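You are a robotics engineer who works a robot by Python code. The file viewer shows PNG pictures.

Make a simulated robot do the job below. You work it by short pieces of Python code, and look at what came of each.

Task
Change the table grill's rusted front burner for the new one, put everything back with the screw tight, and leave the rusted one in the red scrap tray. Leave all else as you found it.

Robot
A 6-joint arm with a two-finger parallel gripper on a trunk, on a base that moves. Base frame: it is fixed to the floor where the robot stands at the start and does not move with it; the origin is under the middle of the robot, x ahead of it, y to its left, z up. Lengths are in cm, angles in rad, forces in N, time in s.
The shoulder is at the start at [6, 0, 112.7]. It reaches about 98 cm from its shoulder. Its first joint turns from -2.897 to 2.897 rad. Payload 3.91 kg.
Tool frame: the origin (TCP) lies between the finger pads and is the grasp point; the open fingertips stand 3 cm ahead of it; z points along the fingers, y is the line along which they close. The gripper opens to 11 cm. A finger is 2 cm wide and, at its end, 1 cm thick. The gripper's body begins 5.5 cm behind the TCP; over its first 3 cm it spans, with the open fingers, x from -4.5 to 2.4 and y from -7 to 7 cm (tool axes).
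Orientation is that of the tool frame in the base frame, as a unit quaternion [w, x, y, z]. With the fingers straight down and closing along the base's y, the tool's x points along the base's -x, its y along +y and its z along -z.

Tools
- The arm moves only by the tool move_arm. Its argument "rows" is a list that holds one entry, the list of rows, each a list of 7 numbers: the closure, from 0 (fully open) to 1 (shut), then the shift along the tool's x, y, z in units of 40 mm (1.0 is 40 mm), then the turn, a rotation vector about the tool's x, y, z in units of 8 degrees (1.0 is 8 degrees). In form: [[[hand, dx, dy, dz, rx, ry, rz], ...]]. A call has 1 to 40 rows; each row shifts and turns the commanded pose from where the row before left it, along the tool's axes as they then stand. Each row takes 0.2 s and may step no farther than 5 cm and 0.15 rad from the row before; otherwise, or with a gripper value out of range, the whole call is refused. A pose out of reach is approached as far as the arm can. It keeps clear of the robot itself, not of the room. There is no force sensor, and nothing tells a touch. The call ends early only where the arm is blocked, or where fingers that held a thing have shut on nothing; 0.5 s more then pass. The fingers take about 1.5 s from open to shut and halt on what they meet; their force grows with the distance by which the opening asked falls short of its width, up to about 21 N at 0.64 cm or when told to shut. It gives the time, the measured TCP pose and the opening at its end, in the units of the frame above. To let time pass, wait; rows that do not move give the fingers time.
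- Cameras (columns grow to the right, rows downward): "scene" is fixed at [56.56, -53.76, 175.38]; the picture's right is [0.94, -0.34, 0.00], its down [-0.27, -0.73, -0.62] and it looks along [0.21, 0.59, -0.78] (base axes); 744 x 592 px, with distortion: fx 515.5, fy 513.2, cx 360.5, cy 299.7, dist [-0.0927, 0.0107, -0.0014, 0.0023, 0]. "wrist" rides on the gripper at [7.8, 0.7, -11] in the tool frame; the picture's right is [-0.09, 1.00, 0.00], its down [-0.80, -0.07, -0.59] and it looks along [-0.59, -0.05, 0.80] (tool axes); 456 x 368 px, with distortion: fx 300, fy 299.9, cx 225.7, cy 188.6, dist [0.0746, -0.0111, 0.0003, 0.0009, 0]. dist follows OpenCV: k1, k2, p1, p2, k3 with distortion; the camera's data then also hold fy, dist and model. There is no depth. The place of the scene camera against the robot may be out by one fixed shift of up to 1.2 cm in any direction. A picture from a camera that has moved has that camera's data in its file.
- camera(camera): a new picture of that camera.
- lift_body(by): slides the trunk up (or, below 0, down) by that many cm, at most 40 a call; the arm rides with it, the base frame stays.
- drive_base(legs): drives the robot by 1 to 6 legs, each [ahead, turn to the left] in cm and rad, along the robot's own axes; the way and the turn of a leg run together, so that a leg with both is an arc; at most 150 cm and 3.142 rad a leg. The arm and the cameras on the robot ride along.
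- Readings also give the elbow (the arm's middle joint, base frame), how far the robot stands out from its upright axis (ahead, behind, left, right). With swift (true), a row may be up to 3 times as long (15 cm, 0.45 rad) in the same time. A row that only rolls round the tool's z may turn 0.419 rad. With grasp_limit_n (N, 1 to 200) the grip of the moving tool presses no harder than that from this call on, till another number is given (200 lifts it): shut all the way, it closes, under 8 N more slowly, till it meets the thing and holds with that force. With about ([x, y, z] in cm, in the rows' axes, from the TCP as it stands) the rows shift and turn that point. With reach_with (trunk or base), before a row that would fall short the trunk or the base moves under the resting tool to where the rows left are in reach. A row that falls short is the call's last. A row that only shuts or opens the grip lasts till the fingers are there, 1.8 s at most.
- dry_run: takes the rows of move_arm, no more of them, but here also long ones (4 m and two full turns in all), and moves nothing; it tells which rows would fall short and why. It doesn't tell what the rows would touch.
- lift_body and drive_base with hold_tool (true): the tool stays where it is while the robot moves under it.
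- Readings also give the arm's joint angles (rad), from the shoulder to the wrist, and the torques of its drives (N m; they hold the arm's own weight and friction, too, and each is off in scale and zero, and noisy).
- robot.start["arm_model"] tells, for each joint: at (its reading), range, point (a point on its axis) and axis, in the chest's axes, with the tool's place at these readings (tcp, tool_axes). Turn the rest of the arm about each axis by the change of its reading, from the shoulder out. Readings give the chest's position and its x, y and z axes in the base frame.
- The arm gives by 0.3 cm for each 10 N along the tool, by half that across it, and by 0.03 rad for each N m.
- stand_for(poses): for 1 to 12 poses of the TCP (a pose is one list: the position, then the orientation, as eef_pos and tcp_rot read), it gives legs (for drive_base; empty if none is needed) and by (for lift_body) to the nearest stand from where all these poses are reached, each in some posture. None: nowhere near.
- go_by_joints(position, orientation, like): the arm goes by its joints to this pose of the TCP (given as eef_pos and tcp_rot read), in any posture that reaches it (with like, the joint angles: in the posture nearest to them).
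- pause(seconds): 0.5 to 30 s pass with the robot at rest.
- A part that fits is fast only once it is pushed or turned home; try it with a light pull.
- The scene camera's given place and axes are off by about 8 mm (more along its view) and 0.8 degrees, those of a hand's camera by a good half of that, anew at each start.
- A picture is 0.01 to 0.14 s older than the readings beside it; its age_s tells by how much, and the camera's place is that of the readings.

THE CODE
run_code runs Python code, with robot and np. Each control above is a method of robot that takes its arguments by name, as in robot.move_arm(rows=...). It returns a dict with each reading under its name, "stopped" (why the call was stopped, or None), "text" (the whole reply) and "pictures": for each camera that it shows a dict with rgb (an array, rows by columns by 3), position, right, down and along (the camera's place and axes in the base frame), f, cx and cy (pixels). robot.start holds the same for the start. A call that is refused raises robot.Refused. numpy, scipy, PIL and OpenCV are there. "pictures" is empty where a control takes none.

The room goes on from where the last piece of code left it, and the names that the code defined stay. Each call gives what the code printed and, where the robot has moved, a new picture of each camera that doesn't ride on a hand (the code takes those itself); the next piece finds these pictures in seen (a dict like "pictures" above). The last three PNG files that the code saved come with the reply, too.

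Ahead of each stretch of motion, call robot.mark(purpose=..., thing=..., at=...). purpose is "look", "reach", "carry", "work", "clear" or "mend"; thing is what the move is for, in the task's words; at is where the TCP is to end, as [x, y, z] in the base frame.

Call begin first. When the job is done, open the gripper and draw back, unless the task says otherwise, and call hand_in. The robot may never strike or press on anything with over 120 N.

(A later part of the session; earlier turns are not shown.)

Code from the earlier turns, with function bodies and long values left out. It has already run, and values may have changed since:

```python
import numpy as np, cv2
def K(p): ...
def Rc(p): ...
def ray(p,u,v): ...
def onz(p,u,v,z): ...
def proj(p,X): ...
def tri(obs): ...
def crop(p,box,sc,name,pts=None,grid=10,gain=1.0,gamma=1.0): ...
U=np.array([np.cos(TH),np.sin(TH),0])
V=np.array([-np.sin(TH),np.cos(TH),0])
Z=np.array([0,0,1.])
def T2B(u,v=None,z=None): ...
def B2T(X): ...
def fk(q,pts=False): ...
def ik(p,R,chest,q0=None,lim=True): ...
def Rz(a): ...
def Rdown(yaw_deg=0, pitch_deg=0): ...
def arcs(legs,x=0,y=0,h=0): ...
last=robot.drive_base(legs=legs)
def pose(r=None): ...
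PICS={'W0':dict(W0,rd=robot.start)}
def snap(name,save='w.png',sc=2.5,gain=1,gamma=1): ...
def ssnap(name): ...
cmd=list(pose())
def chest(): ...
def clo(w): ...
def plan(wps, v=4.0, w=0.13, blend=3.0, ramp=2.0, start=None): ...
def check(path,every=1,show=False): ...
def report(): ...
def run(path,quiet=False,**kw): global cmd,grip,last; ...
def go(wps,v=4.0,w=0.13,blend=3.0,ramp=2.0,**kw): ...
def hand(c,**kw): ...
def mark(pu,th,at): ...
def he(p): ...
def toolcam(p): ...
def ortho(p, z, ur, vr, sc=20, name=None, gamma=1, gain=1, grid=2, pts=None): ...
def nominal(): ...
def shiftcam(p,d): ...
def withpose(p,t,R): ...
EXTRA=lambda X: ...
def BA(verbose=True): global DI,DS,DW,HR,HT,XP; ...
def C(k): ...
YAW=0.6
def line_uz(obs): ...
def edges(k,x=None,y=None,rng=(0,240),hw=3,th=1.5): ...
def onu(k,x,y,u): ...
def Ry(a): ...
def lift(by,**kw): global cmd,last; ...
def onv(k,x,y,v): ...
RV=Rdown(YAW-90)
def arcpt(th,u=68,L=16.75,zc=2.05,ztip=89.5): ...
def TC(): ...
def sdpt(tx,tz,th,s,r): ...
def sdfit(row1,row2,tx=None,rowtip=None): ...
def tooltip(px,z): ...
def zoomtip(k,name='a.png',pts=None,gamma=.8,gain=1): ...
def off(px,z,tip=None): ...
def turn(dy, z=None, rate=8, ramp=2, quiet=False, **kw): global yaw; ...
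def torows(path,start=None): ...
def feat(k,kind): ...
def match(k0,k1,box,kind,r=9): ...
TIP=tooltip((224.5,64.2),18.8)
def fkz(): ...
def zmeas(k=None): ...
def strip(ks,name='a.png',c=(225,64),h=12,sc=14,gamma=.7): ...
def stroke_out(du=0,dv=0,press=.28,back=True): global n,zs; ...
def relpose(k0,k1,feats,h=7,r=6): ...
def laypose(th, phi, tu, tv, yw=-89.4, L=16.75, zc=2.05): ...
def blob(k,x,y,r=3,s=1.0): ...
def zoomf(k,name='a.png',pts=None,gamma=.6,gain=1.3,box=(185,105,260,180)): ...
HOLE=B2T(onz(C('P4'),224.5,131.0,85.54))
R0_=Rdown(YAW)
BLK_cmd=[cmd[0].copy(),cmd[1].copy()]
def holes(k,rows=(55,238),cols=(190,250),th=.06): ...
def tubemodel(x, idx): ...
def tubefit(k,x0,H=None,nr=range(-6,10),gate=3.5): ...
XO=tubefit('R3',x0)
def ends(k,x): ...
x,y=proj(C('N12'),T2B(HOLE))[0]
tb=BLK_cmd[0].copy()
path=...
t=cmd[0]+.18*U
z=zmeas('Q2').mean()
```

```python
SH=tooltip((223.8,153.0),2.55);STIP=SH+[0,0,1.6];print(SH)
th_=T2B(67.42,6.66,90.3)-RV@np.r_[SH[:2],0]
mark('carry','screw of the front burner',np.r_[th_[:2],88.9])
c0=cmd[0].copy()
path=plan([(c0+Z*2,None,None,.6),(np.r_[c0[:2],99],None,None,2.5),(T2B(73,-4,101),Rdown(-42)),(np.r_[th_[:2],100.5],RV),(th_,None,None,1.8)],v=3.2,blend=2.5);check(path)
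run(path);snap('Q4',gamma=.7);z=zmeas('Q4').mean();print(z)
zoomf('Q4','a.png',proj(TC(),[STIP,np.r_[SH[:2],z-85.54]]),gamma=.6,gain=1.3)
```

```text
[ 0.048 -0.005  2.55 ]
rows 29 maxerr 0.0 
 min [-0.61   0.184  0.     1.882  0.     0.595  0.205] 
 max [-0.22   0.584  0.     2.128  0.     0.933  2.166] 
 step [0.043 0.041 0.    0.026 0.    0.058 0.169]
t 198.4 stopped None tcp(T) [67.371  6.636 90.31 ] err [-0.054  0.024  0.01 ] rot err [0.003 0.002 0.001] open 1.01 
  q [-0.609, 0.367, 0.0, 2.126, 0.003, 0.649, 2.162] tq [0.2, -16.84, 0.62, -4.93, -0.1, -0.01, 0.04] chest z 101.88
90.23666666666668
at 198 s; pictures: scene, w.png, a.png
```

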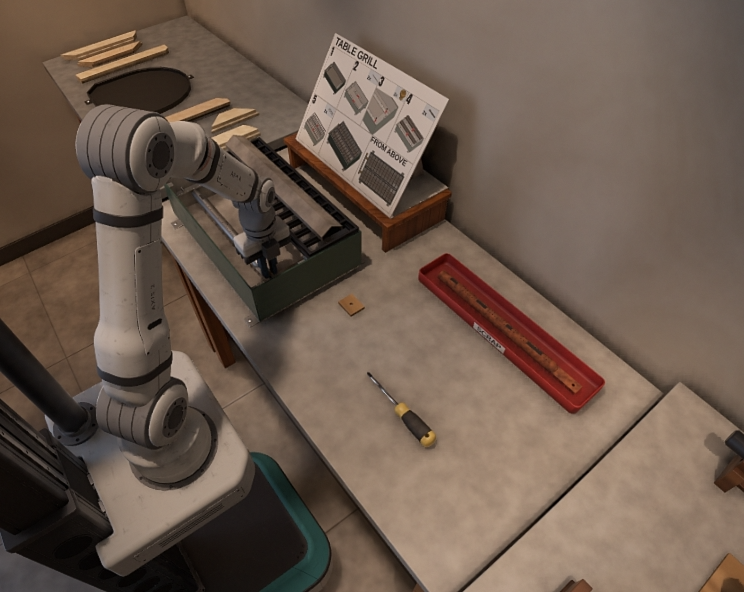

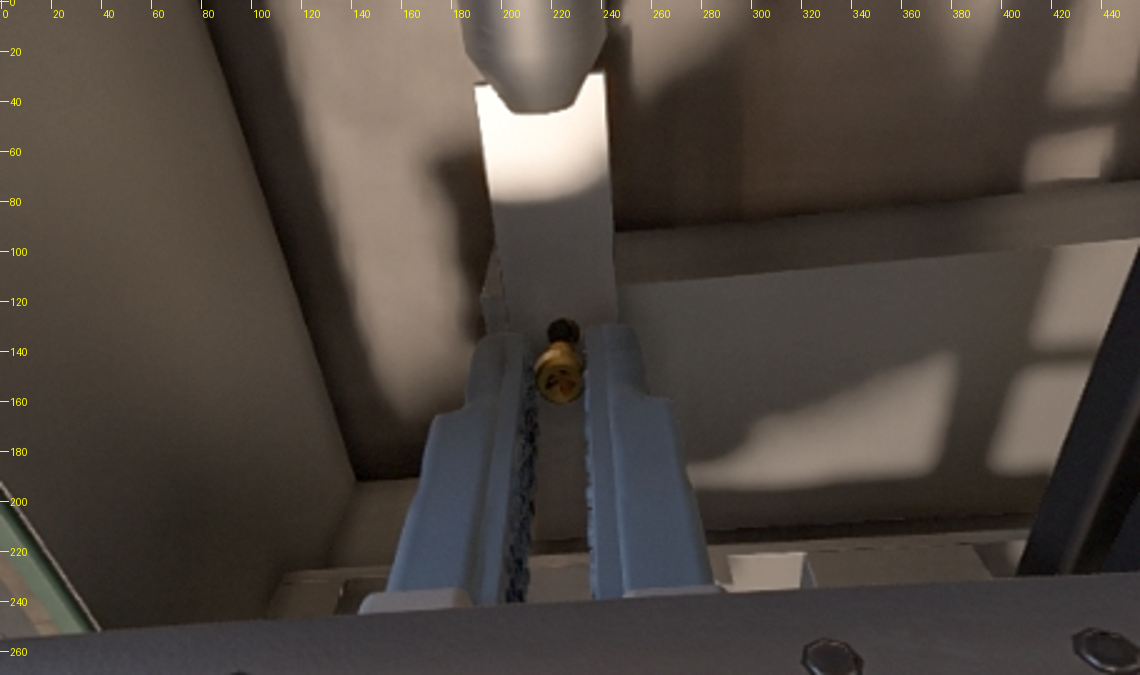

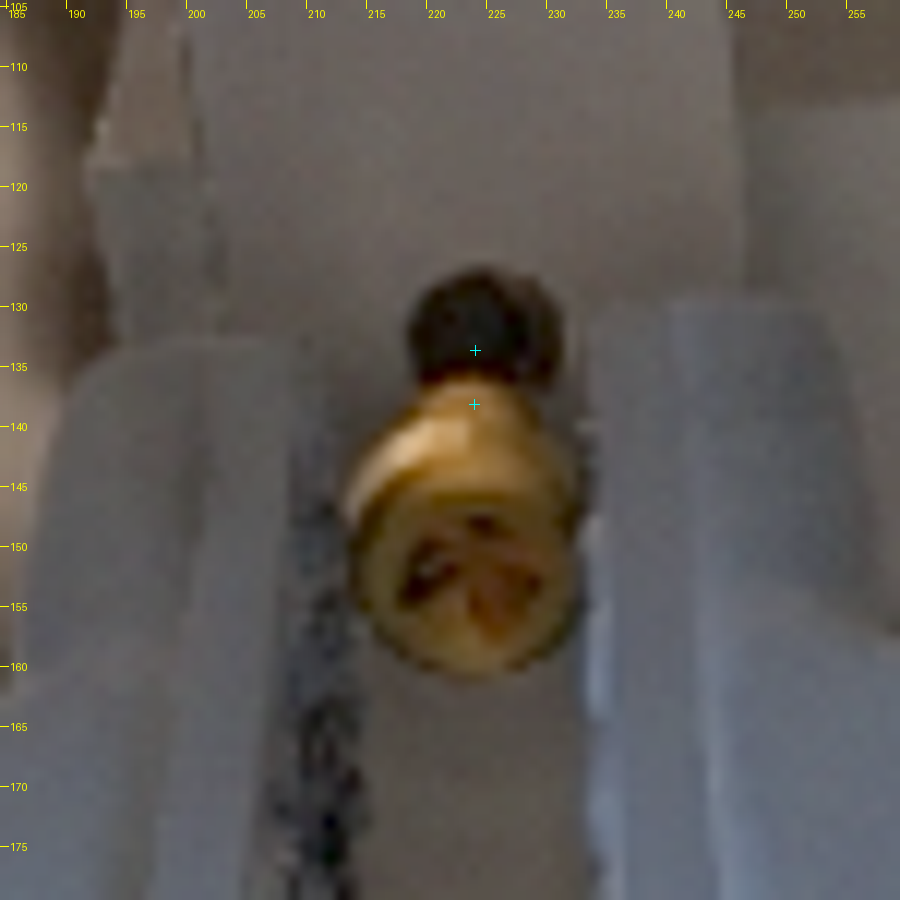

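```python
def offto(px_sh):
    e=off(px_sh,85.34,STIP)+(XP['screw']-XP['shF'])*[1,1,0];return e
print(B2T(offto((191.8,118.6))),B2T(off((224.9,132.6),85.54,STIP)),B2T(off((222.8,131.8),85.34,STIP)))
t=cmd[0]+T2B(-.04,.02,0);t[2]=89.4
go([(t,)],v=.25);snap('Q5',save=None);z=zmeas('Q5').mean();print(z)
zoomf('Q5','a.png',proj(TC(),[STIP,np.r_[SH[:2],z-85.54]]),gamma=.6,gain=1.5)
```

```text
[-0.104 -0.077  0.   ] [0.043 0.031 0.   ] [-0.081 -0.008  0.   ]
t 199.8 stopped None tcp(T) [67.342  6.509 89.37 ] err [-0.043 -0.123 -0.03 ] rot err [0.004 0.001 0.001] open 1.01 
  q [-0.609, 0.38, 0.0, 2.136, 0.005, 0.623, 2.161] tq [0.86, -16.2, 0.2, -5.3, -0.09, 0.13, -0.05] chest z 101.88
89.34666666666668
at 200 s; pictures: scene, a.png
```

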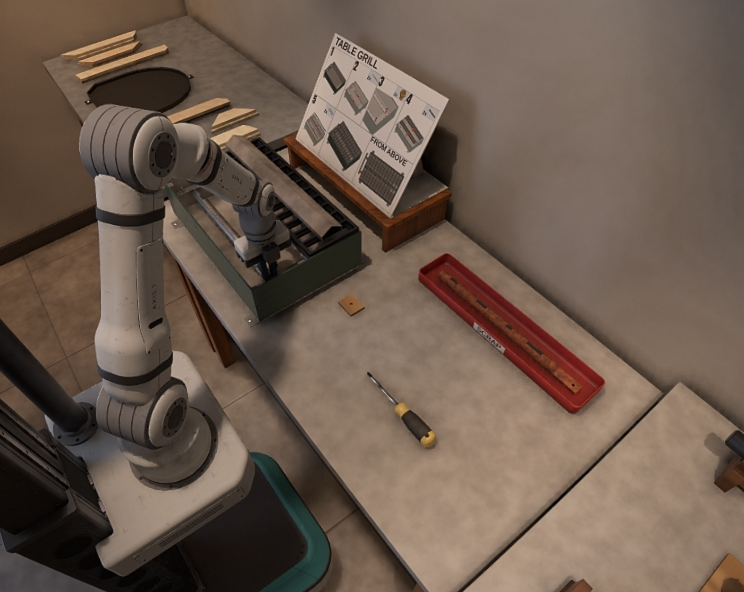

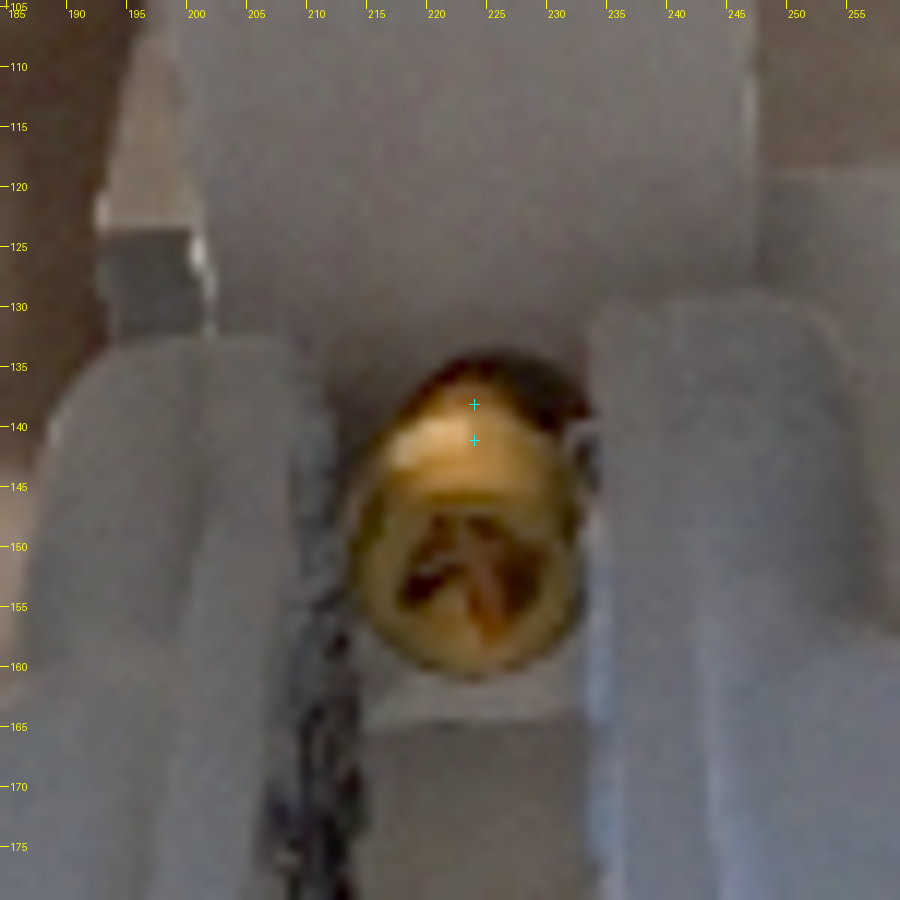

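```python
print(B2T(offto((192.5,124.0))))
t=cmd[0]+T2B(0,.02,0);t[2]=88.88
go([(t,)],v=.2);snap('Q6',save=None);z=zmeas('Q6').mean();print(z)
zoomf('Q6','a.png',proj(TC(),[SH,np.r_[SH[:2],z-85.54]]),gamma=.6,gain=1.5)
```

```text
[0.038 0.022 0.   ]
t 200.9 stopped None tcp(T) [67.321  6.473 88.99 ] err [-0.064 -0.178  0.11 ] rot err [ 0.001 -0.002 -0.001] open 1.01 
  q [-0.609, 0.387, 0.0, 2.138, 0.0, 0.613, 2.166] tq [-0.8, -15.43, 0.33, -4.38, 0.17, 0.29, -0.03] chest z 101.89
89.01333333333332
at 201 s; pictures: scene, a.png
```

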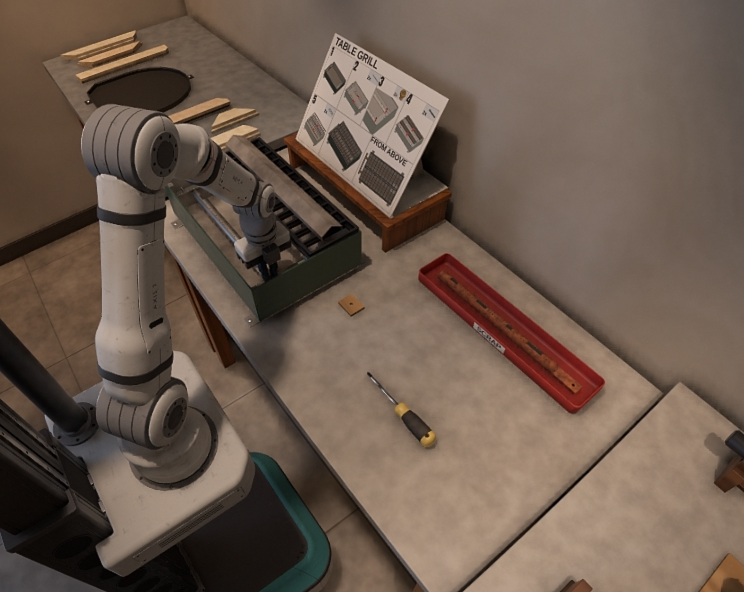

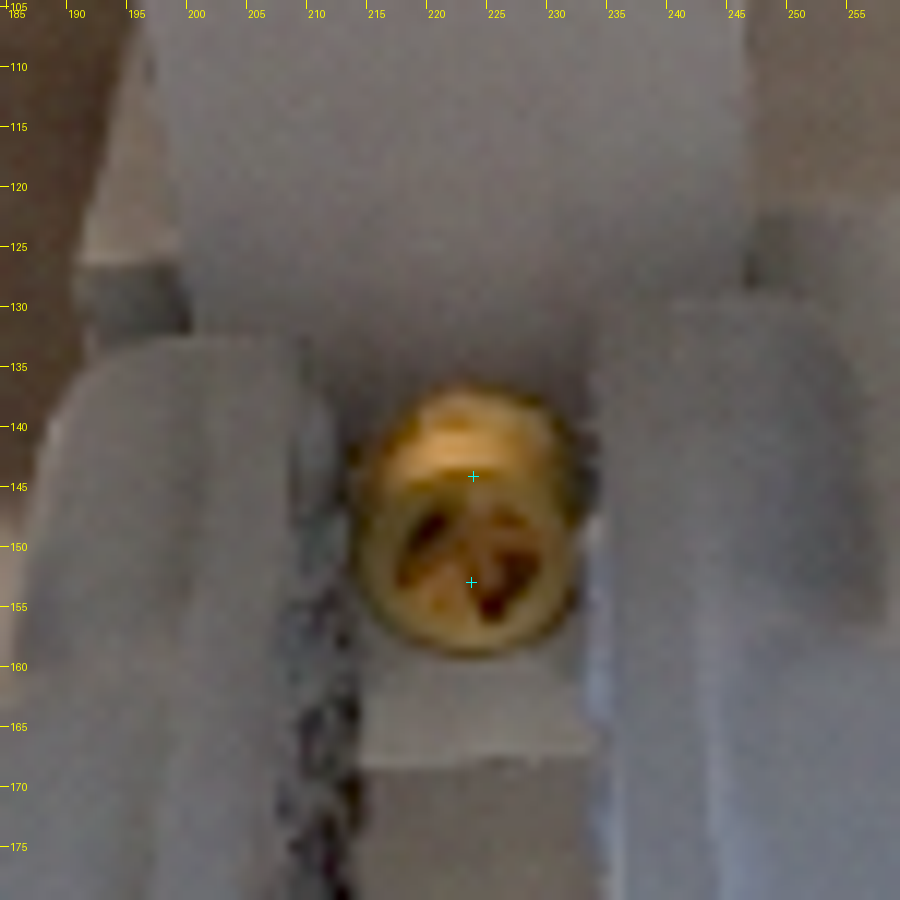

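```python
mark('clear','screw of the front burner',cmd[0]+Z*10)
hand(clo(2.4));snap('Q7',save=None)
a=np.hstack([PICS[k]['rgb'][115:185,185:255] for k in ('P2','Q7')]);crop(a,(0,0,140,70),10,'a.png',gamma=.6,gain=1.5,grid=5)
ortho(C('N1'),81.8,(68,76),(-47,-22),48,'b.png',gamma=.8,grid=1)
ortho(C('L3'),81.8,(68,76),(-47,-22),48,'c.png',gamma=.8,grid=1)
```

```text
t 201.7 stopped None tcp(T) [67.359  6.598 89.01 ] err [-0.026 -0.054  0.13 ] rot err [-0.    -0.003 -0.001] open 2.4 
  q [-0.613, 0.389, 0.0, 2.14, 0.0, 0.609, 2.168] tq [0.31, -16.12, 0.15, -5.21, -0.02, 0.0, -0.09] chest z 101.88
at 202 s; pictures: scene, a.png, b.png, c.png
```

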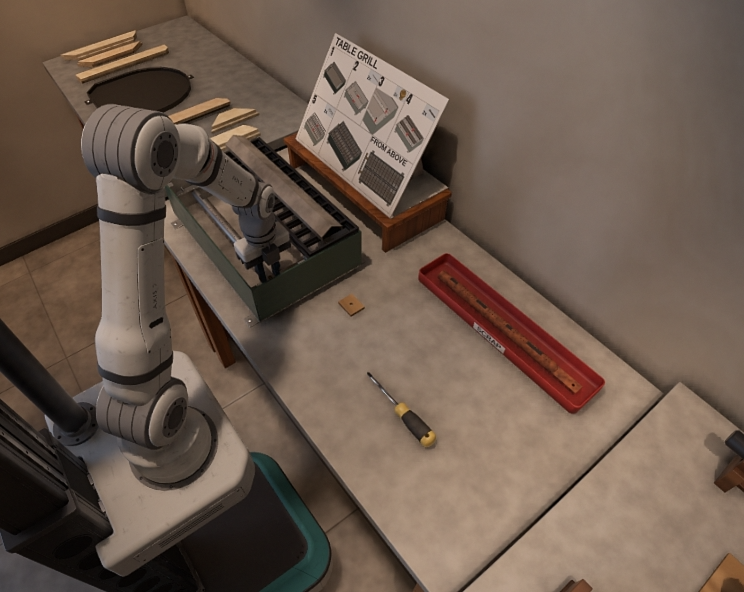

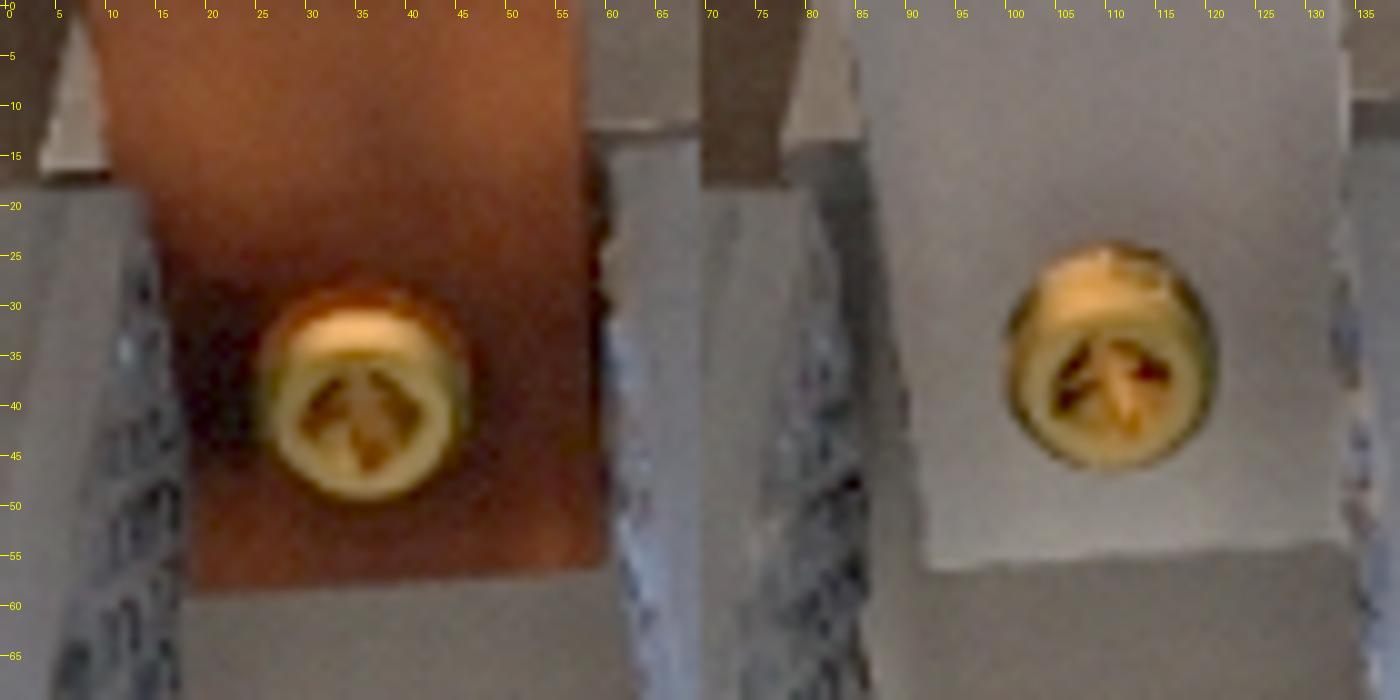

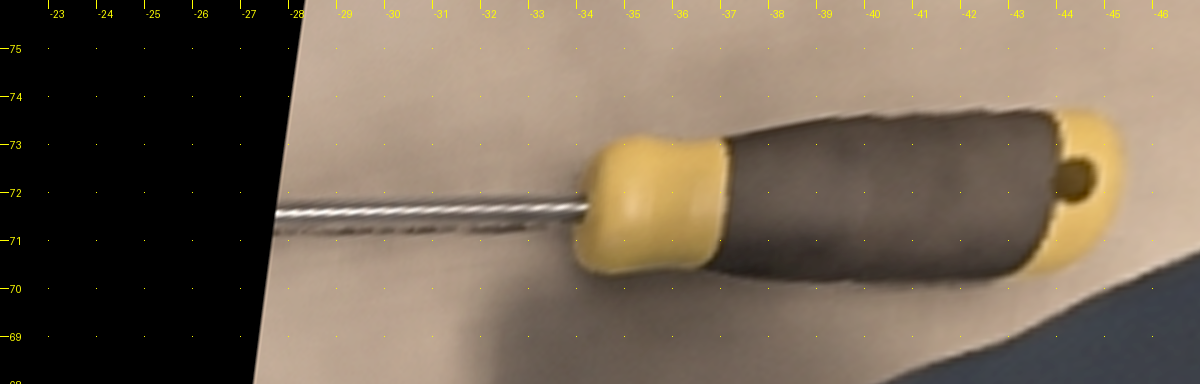

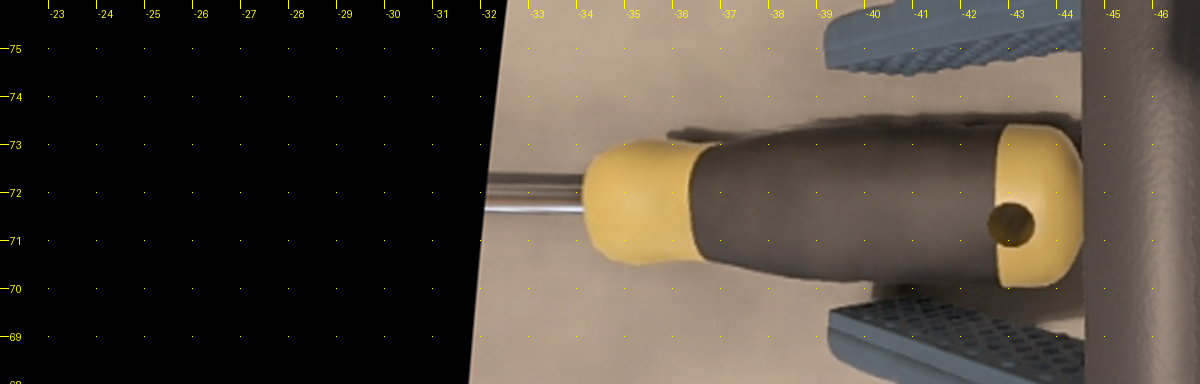

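```python
go([(T2B(67.4,6.6,98),None,None,2.5),(T2B(68,1.9,99),None,clo(3))],blend=2.5,v=3)
snap('Q8',save=None)
ortho(C('Q8'),86.3,(66.3,68.4),(5.6,7.7),300,'a.png',gamma=1.3,grid=.5)
SG=np.array([71.82,-42.15,83.3]);RSD=Rdown(-90.6,45)
mark('reach','screwdriver',T2B(SG))
path=plan([(T2B(68.5,-8,99),),(T2B(SG+[0,-.3,3.6]),RSD,clo(5.2))],v=3.8,blend=4);check(path)
run(path);snap('Q9',gamma=.8)
ortho(C('Q9'),81.8,(68,76),(-47,-22),48,'c.png',gamma=.8,grid=1)
```

```text
t 203.7 stopped None tcp(T) [67.918  1.867 98.93 ] err [-0.082 -0.033 -0.07 ] rot err [ 0.002 -0.003 -0.001] open 2.94 
  q [-0.506, 0.171, 0.0, 2.11, 0.002, 0.855, 2.061] tq [-0.24, -14.24, 0.18, -6.86, -0.14, 0.14, 0.03] chest z 101.88
rows 15 maxerr 0.0 
 min [-0.488  0.103  0.     1.734 -0.     0.772  0.472] 
 max [0.772 0.754 0.    2.252 0.559 1.304 2.045] 
 step [0.133 0.093 0.    0.104 0.114 0.096 0.216]
t 207.1 stopped None tcp(T) [ 71.781 -42.593  86.82 ] err [-0.039 -0.143 -0.08 ] rot err [ 0.003 -0.002  0.005] open 5.12 
  q [0.771, 0.757, 0.0, 1.731, 0.555, 1.307, 0.466] tq [0.31, -23.41, 0.29, -4.95, 0.25, 0.76, 0.05] chest z 101.88
at 207 s; pictures: scene, a.png, w.png, c.png
```

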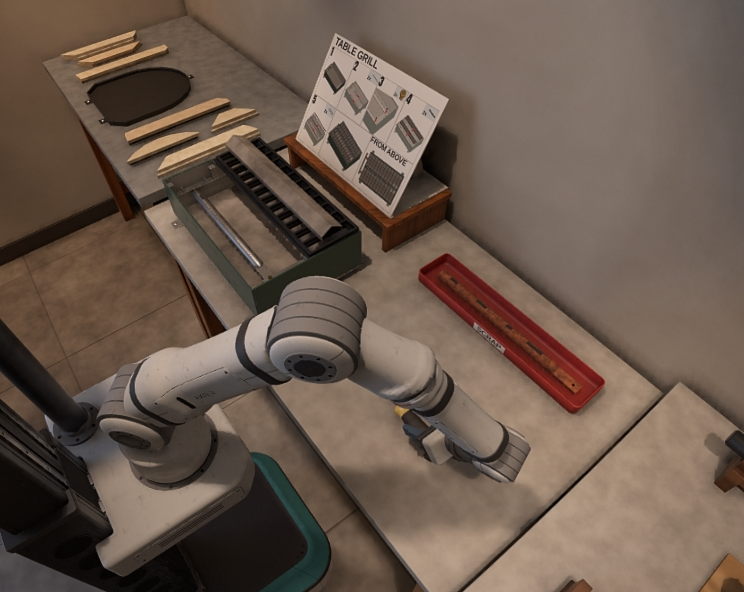

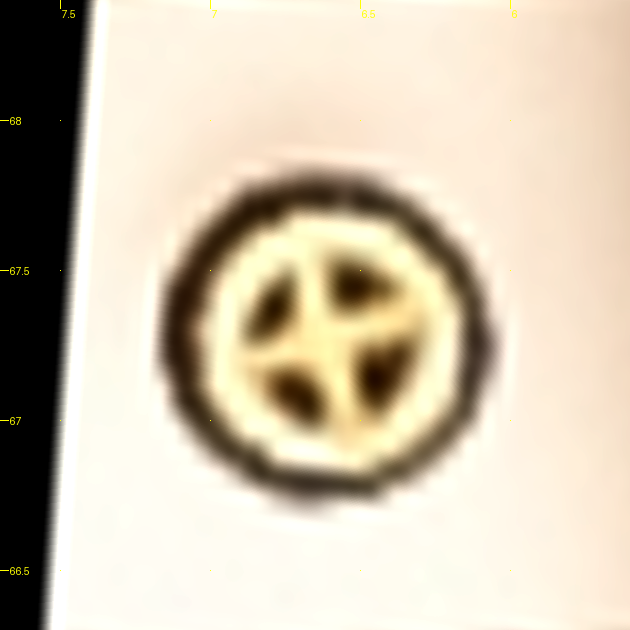

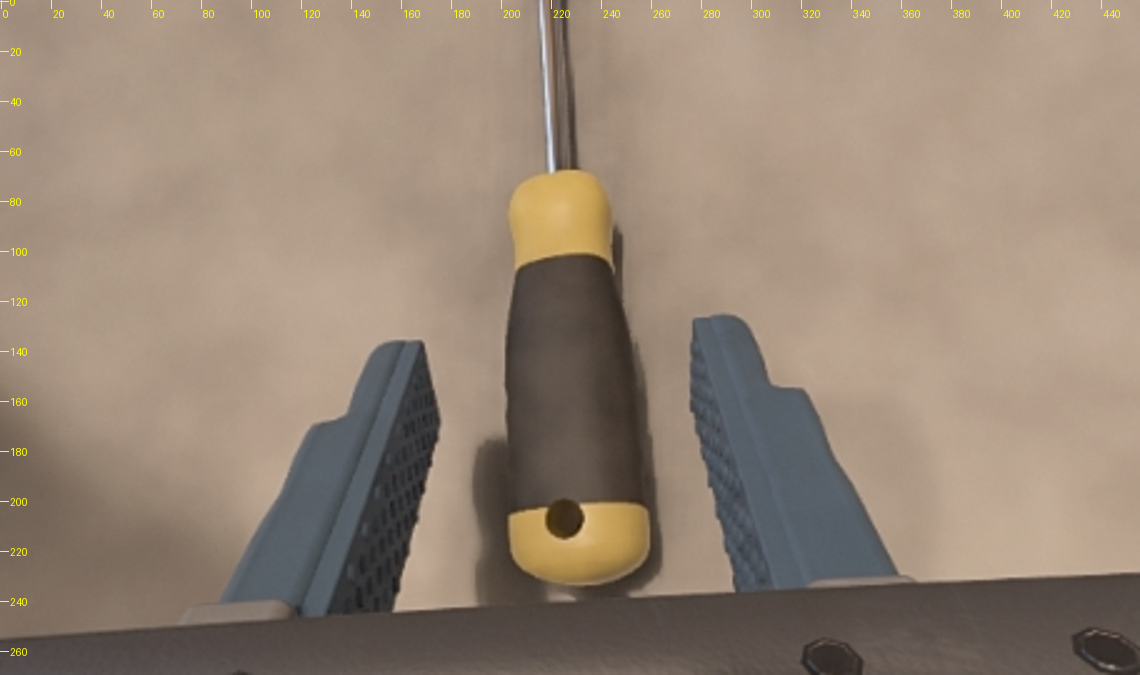

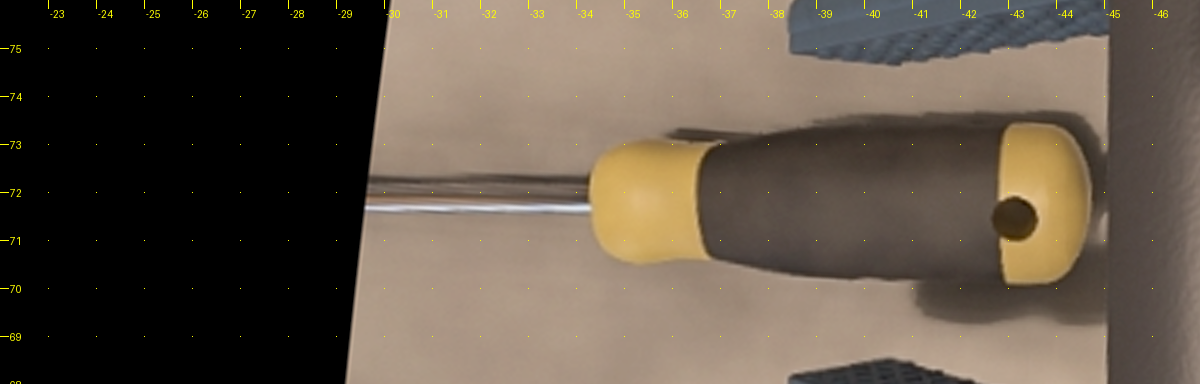

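```python
SG=np.array([71.83,-42.22,83.3]);RSD=Rdown(-90.5,45)
go([(T2B(SG),RSD,clo(4.6))],v=1.0)
assert abs(pose()[0][2]-SG[2])<.3
hand(1.0,grasp_limit_n=200);snap('F1',save='a.png',gamma=.8)
mark('carry','screwdriver',arcpt(41.2))
path=plan([(T2B(SG+[0,.5,3]),None,None,1.2),(T2B(71,-34,94),Rdown(-90,36)),(arcpt(41.2)-1.0*V,RV)],v=3.5,blend=4);check(path)
print(np.array([B2T(p+R@[11.05,0,14.65]) for p,R,g in path]).round(1)[::2].tolist())
run(path);snap('F2',gamma=.8)
```

```text
t 208.8 stopped None tcp(T) [ 71.81  -42.298  83.2  ] err [-0.02  -0.078 -0.1  ] rot err [ 0.003 -0.002  0.003] open 4.5 
  q [0.77, 0.822, 0.0, 1.731, 0.567, 1.251, 0.433] tq [0.05, -23.53, 0.2, -4.8, 0.21, 0.79, 0.01] chest z 101.88
t 209.4 stopped None tcp(T) [ 71.794 -42.283  83.23 ] err [-0.036 -0.063 -0.07 ] rot err [-0.001 -0.001  0.003] open 3.3 
  q [0.77, 0.82, 0.0, 1.731, 0.565, 1.25, 0.435] tq [-0.02, -24.36, 0.14, -4.48, 0.22, 0.97, 0.01] chest z 101.88
rows 15 maxerr 0.0 
 min [-0.171 -0.005  0.     1.736 -0.     0.926  0.439] 
 max [0.768 0.812 0.    2.194 0.568 1.27  1.727] 
 step [0.131 0.094 0.    0.066 0.11  0.064 0.201]
[[72.0, -24.0, 81.0], [72.0, -23.5, 83.1], [71.6, -20.4, 85.9], [70.9, -15.9, 88.3], [70.0, -11.1, 88.5], [69.2, -6.7, 88.6], [68.3, -2.7, 89.1], [67.9, -0.9, 89.5]]
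t 212.8 stopped None tcp(T) [ 68.131 -12.077 104.03 ] err [ 0.131 -0.154 -0.123] rot err [0.002 0.001 0.001] open 3.31 
  q [-0.168, 0.0, 0.0, 2.161, 0.003, 0.981, 1.719] tq [0.59, -10.55, 0.32, -7.38, -0.04, 0.02, -0.02] chest z 101.88
at 213 s; pictures: scene, a.png, w.png
```

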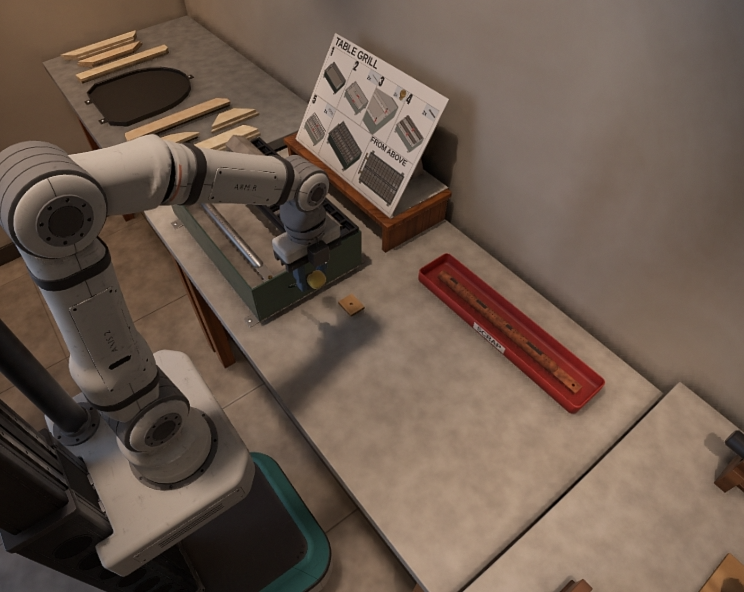

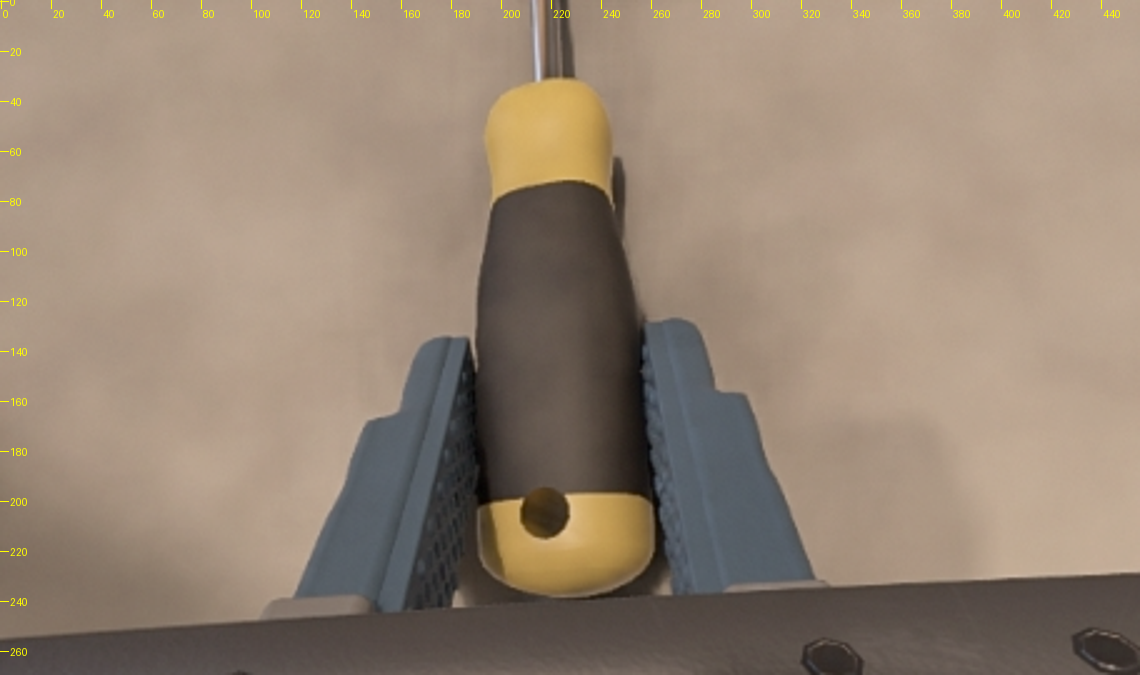

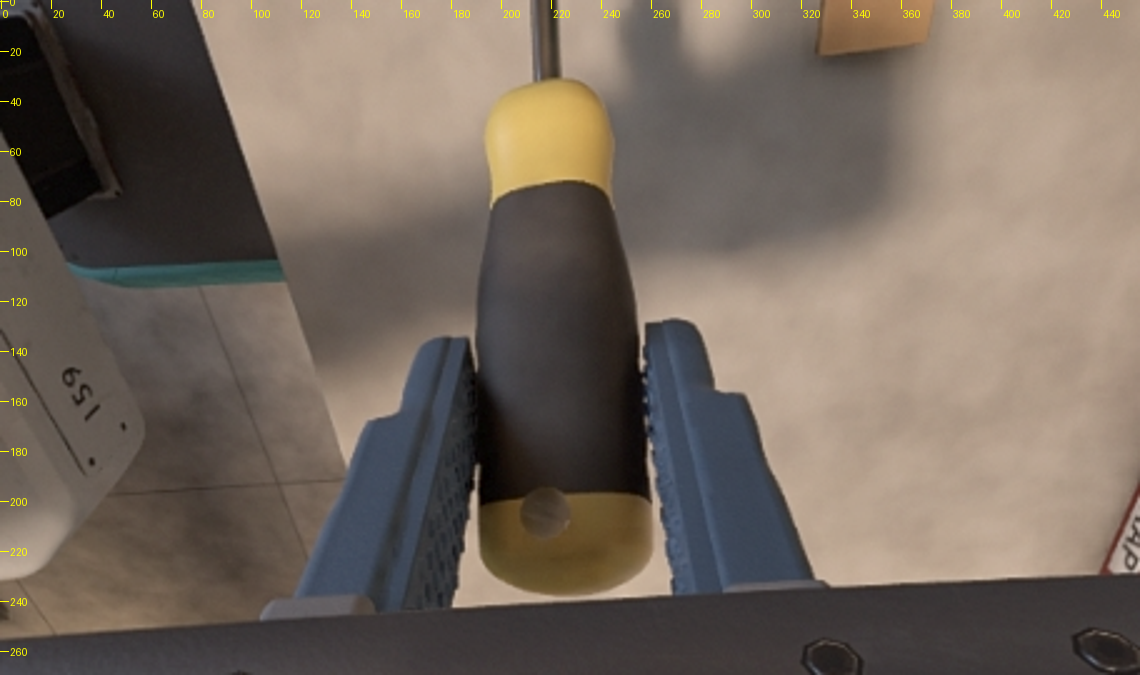

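```python
mark('work','screwdriver',arcpt(0))
go([(arcpt(t),) for t in (41.2,35,28,21,15,10,5,0.4)],v=1.0,grasp_limit_n=9)
snap('F3',save=None)
mark('carry','screwdriver',T2B(67.5,6.65,106))
go([(arcpt(0)-0.5*V+Z*5.8,None,None,1.6),(T2B(67.53,6.65,114.1),None,None,2),(T2B(67.53,6.65,106.5),None,None,1.6)],blend=1.5,grasp_limit_n=200)
snap('F4',gamma=.8);zoomtip('F4',pts=proj(TC(),TIP),gamma=.7,gain=1.2)
print(match('E13','F4',(205,160,238,182),'g'),match('E13','F4',(200,92,250,122),'yel'))
```

```text
t 216.3 stopped None tcp(T) [ 67.845  -0.383 108.16 ] err [-0.155 -0.079 -0.14 ] rot err [0.002 0.001 0.001] open 3.19 
  q [-0.461, 0.037, 0.0, 1.998, 0.003, 1.107, 2.014] tq [-0.08, -12.23, 0.17, -7.41, 0.14, -0.04, -0.01] chest z 101.88
t 219.6 stopped None tcp(T) [ 67.492   6.451 106.47 ] err [-0.038 -0.199 -0.03 ] rot err [0.003 0.002 0.001] open 3.12 
  q [-0.606, 0.126, 0.0, 1.937, 0.003, 1.077, 2.157] tq [0.57, -13.92, 0.44, -7.91, -0.09, 0.05, -0.02] chest z 101.88
(array([-0.052, -2.25 ]), 0.9884518384933472) (array([ 0.538, -0.095]), 0.9818536639213562)
at 220 s; pictures: scene, w.png, a.png
```

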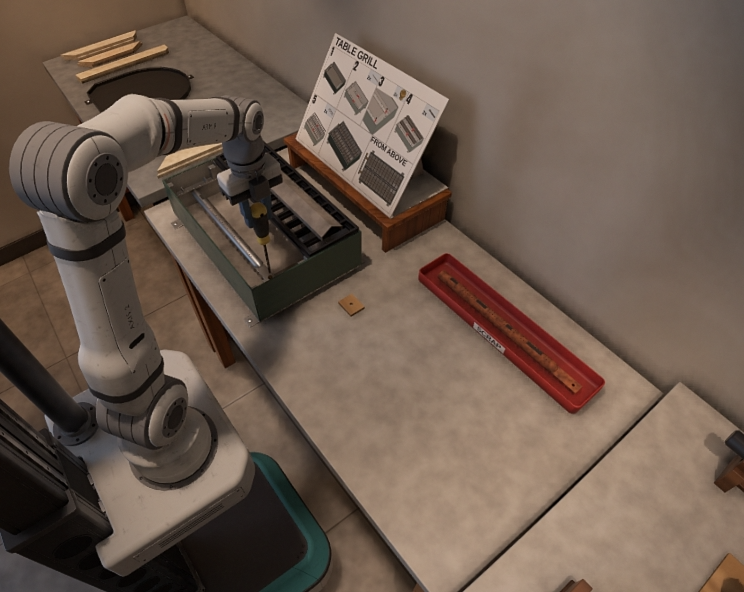

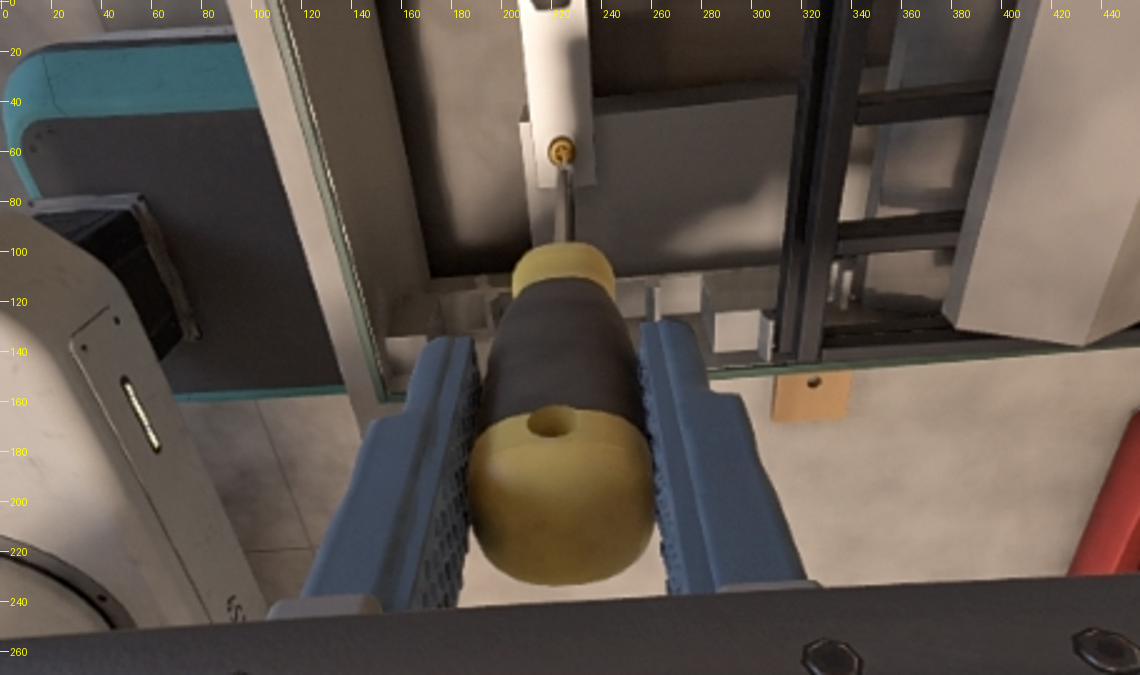

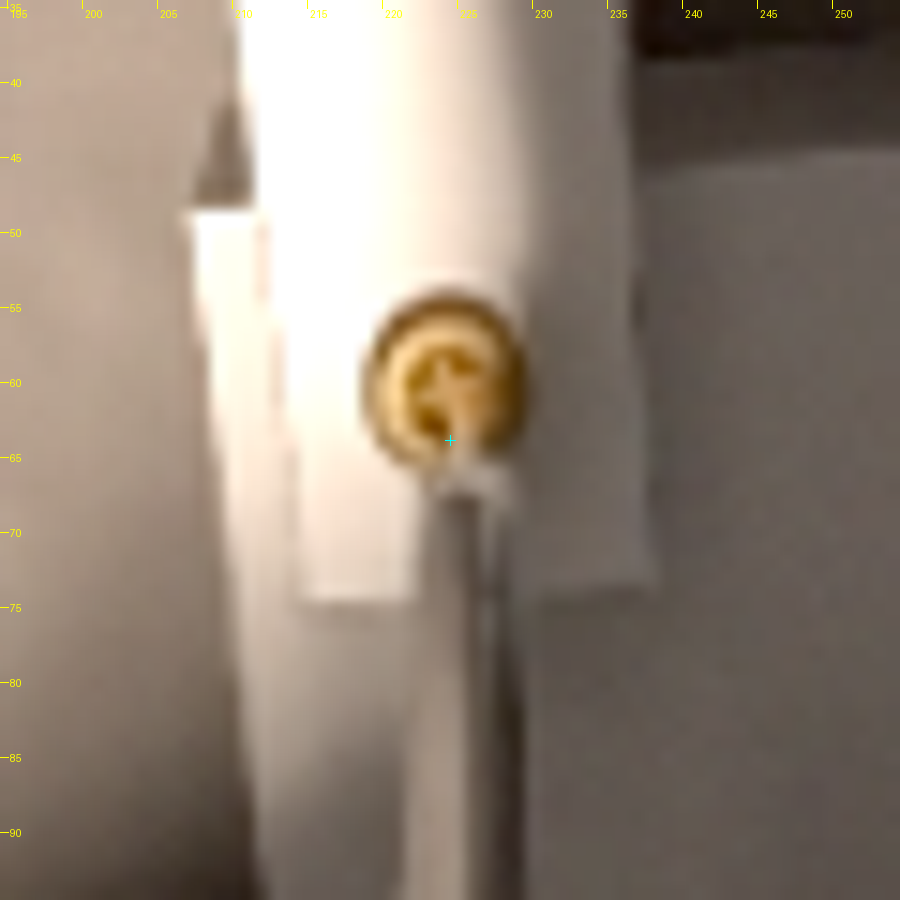

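```python
TIP=tooltip((225.6,66.0),18.9);print(TIP,B2T(off((224.3,60.6),86.35)))
yaw=YAW-90
mark('work','screw of the front burner',T2B(67.5,6.65,104.6))
turn(283.5,rate=23)
snap('F5',save=None);zoomtip('F5',pts=proj(TC(),[TIP,TIP+[0,0,zmeas('F5').mean()-18.9-86.35]]),gamma=.7,gain=1.2)
```

```text
[-0.083  0.005 18.9  ] [-0.12   0.181  0.   ]
t 223.1 stopped None tcp(T) [ 67.554   6.652 106.41 ] err [ 0.024  0.002 -0.09 ] rot err [ 0.004 -0.002  0.003] open 3.12 
  q [-0.609, 0.126, 0.0, 1.939, 0.002, 1.075, -2.787] tq [0.38, -14.09, 0.09, -7.64, -0.05, 0.05, 0.06] chest z 101.88
at 223 s; pictures: scene, a.png
```

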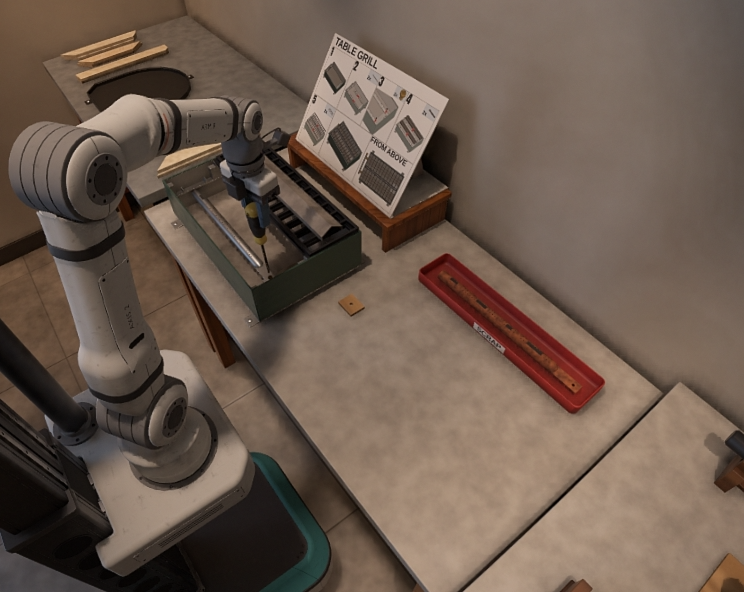

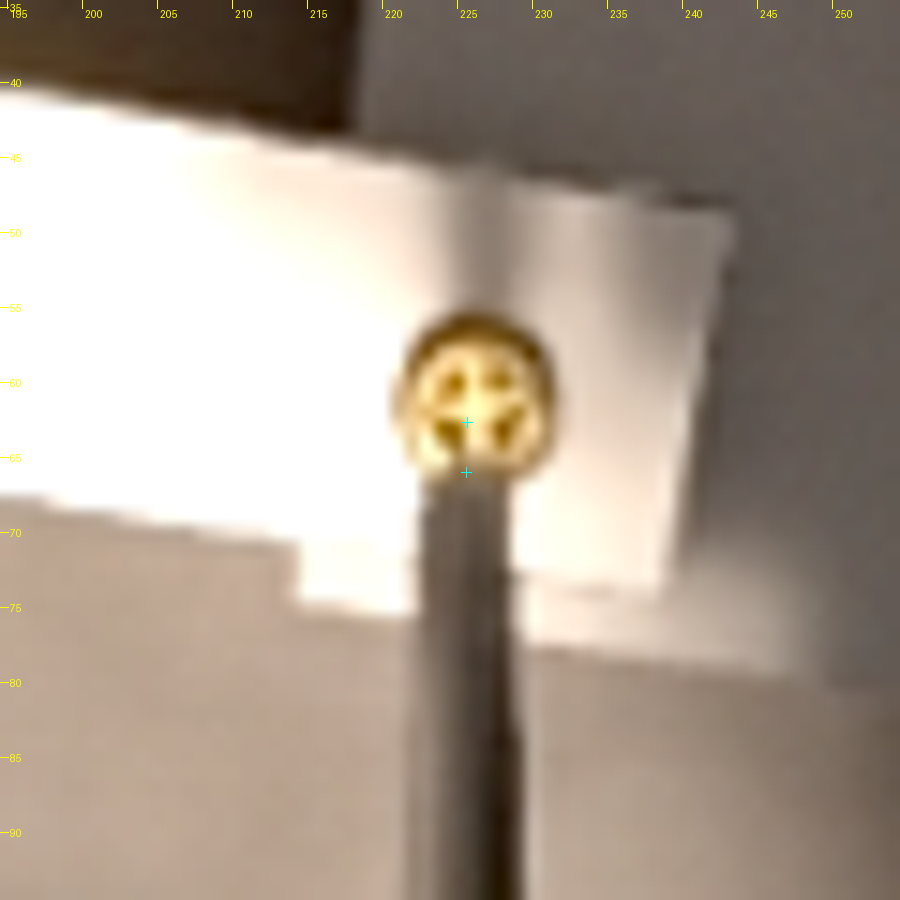

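```python
e=off((226.3,61.6),86.35);print(B2T(e))
t=cmd[0]+.7*e;t[2]=105.45
go([(t,)],v=.4)
snap('F6',save=None);print(zmeas('F6'));zoomtip('F6',pts=proj(TC(),[TIP+[0,0,zmeas('F6').mean()-18.9-86.35]]),gamma=.7,gain=1.2)
```

```text
[ 0.105 -0.042  0.   ]
t 224.4 stopped None tcp(T) [ 67.456   6.672 105.39 ] err [-0.148  0.051 -0.06 ] rot err [ 0.004 -0.002  0.001] open 3.12 
  q [-0.607, 0.138, 0.0, 1.953, 0.002, 1.049, -2.787] tq [-0.01, -13.85, 0.23, -7.54, -0.16, -0.03, 0.01] chest z 101.88
[105.39 105.39 105.5 ]
at 224 s; pictures: scene, a.png
```

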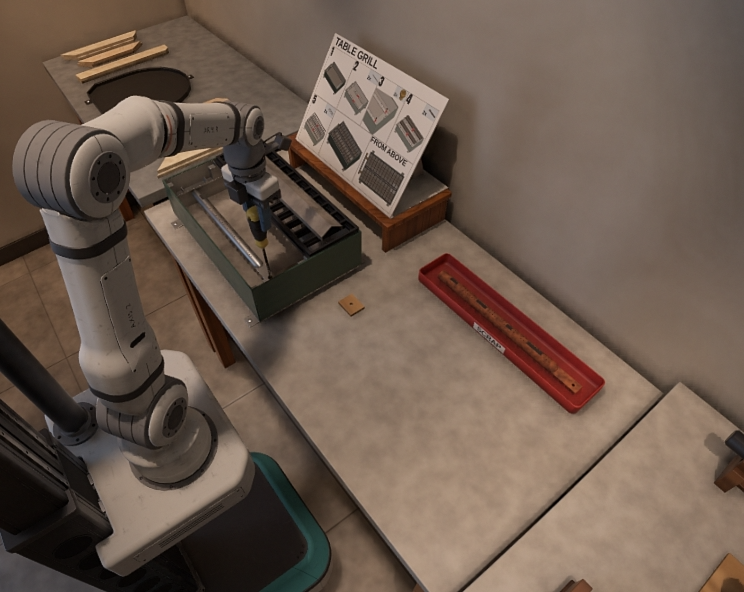

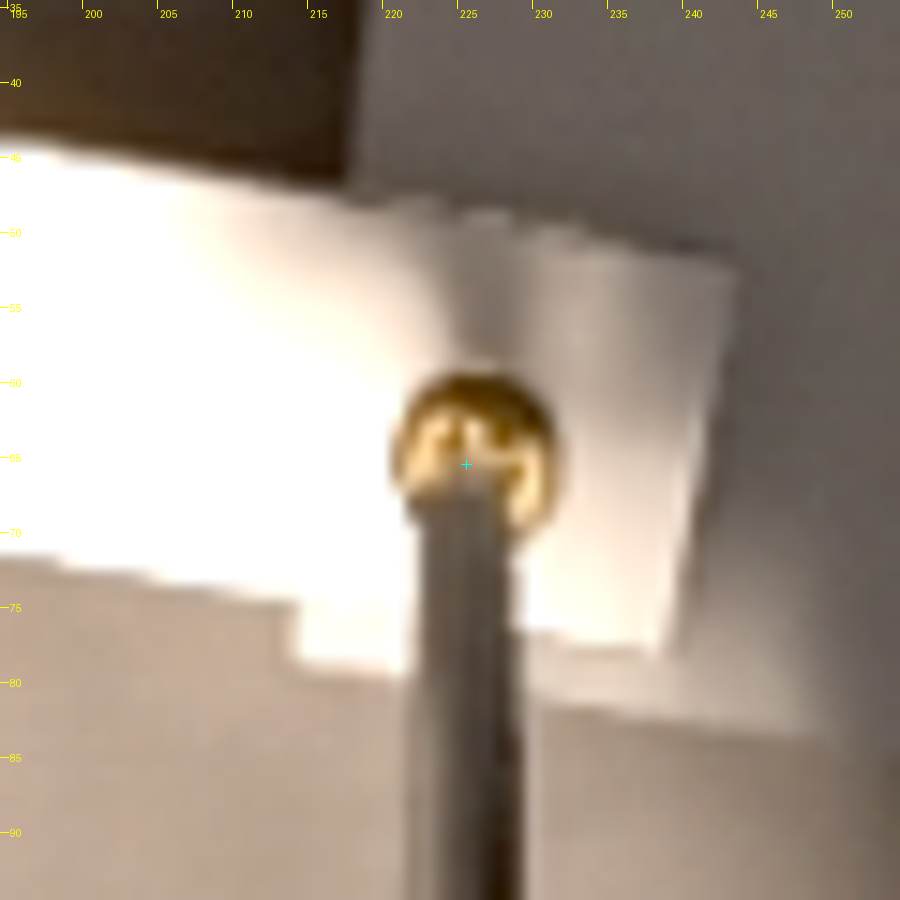

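```python
AB=np.array([-0.17,0,0])
def turnA(dy,rate=18,ramp=2,quiet=False):
    global yaw,last,cmd
    N=max(1,int(np.ceil(abs(dy)/rate)))
    while True:
        k=np.arange(N)+.5;sp=np.minimum(1,np.minimum(k,N-k)/ramp) if ramp else np.ones(N)
        if sp.sum()*rate>=abs(dy)-1e-9:break
        N+=1
    rows=[[1.0,0,0,0,0,0,float(-dy*a/8)] for a in sp/sp.sum()]
    last=robot.move_arm(rows=[rows],about=AB.tolist())
    c=cmd[0]+cmd[1]@AB;yaw+=dy;R=Rdown(yaw);cmd=[c-R@AB,R]
    if last['stopped']: print('STOPPED',last['text'])
    if not quiet: report()
    return not last['stopped']
t=cmd[0]+T2B(0,-.03,0);t[2]=104.68
go([(t,)],v=.3);snap('I1a',save=None);z=zmeas('I1a');print(z)
if z.mean()<105.07:
    turnA(-270,rate=15);snap('I1b',save=None);print(zmeas('I1b'));strip(['I1a','I1b'],h=20,sc=8,name='b.png');zoomtip('I1b',pts=proj(TC(),TIP),gamma=.7,gain=1.2)
else: zoomtip('I1a',pts=proj(TC(),TIP),gamma=.7,gain=1.2)
```

```text
t 225.6 stopped None tcp(T) [ 67.463   6.46  105.01 ] err [-0.14  -0.131  0.33 ] rot err [ 0.004 -0.002  0.001] open 3.12 
  q [-0.606, 0.141, 0.0, 1.962, 0.003, 1.035, -2.789] tq [0.76, -10.69, 0.2, -5.89, -0.04, 0.0, -0.05] chest z 101.89
[105.01 104.98 105.02]
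t 230.0 stopped None tcp(T) [ 67.405   6.678 105.09 ] err [ 0.008 -0.037  0.41 ] rot err [ 0.001 -0.001  0.005] open 3.12 
  q [-0.613, 0.14, 0.0, 1.965, 0.0, 1.033, 1.929] tq [0.22, -12.0, 0.44, -6.44, -0.07, 0.11, -0.02] chest z 101.88
[105.09 104.9  105.  ]
at 230 s; pictures: scene, b.png, a.png
```

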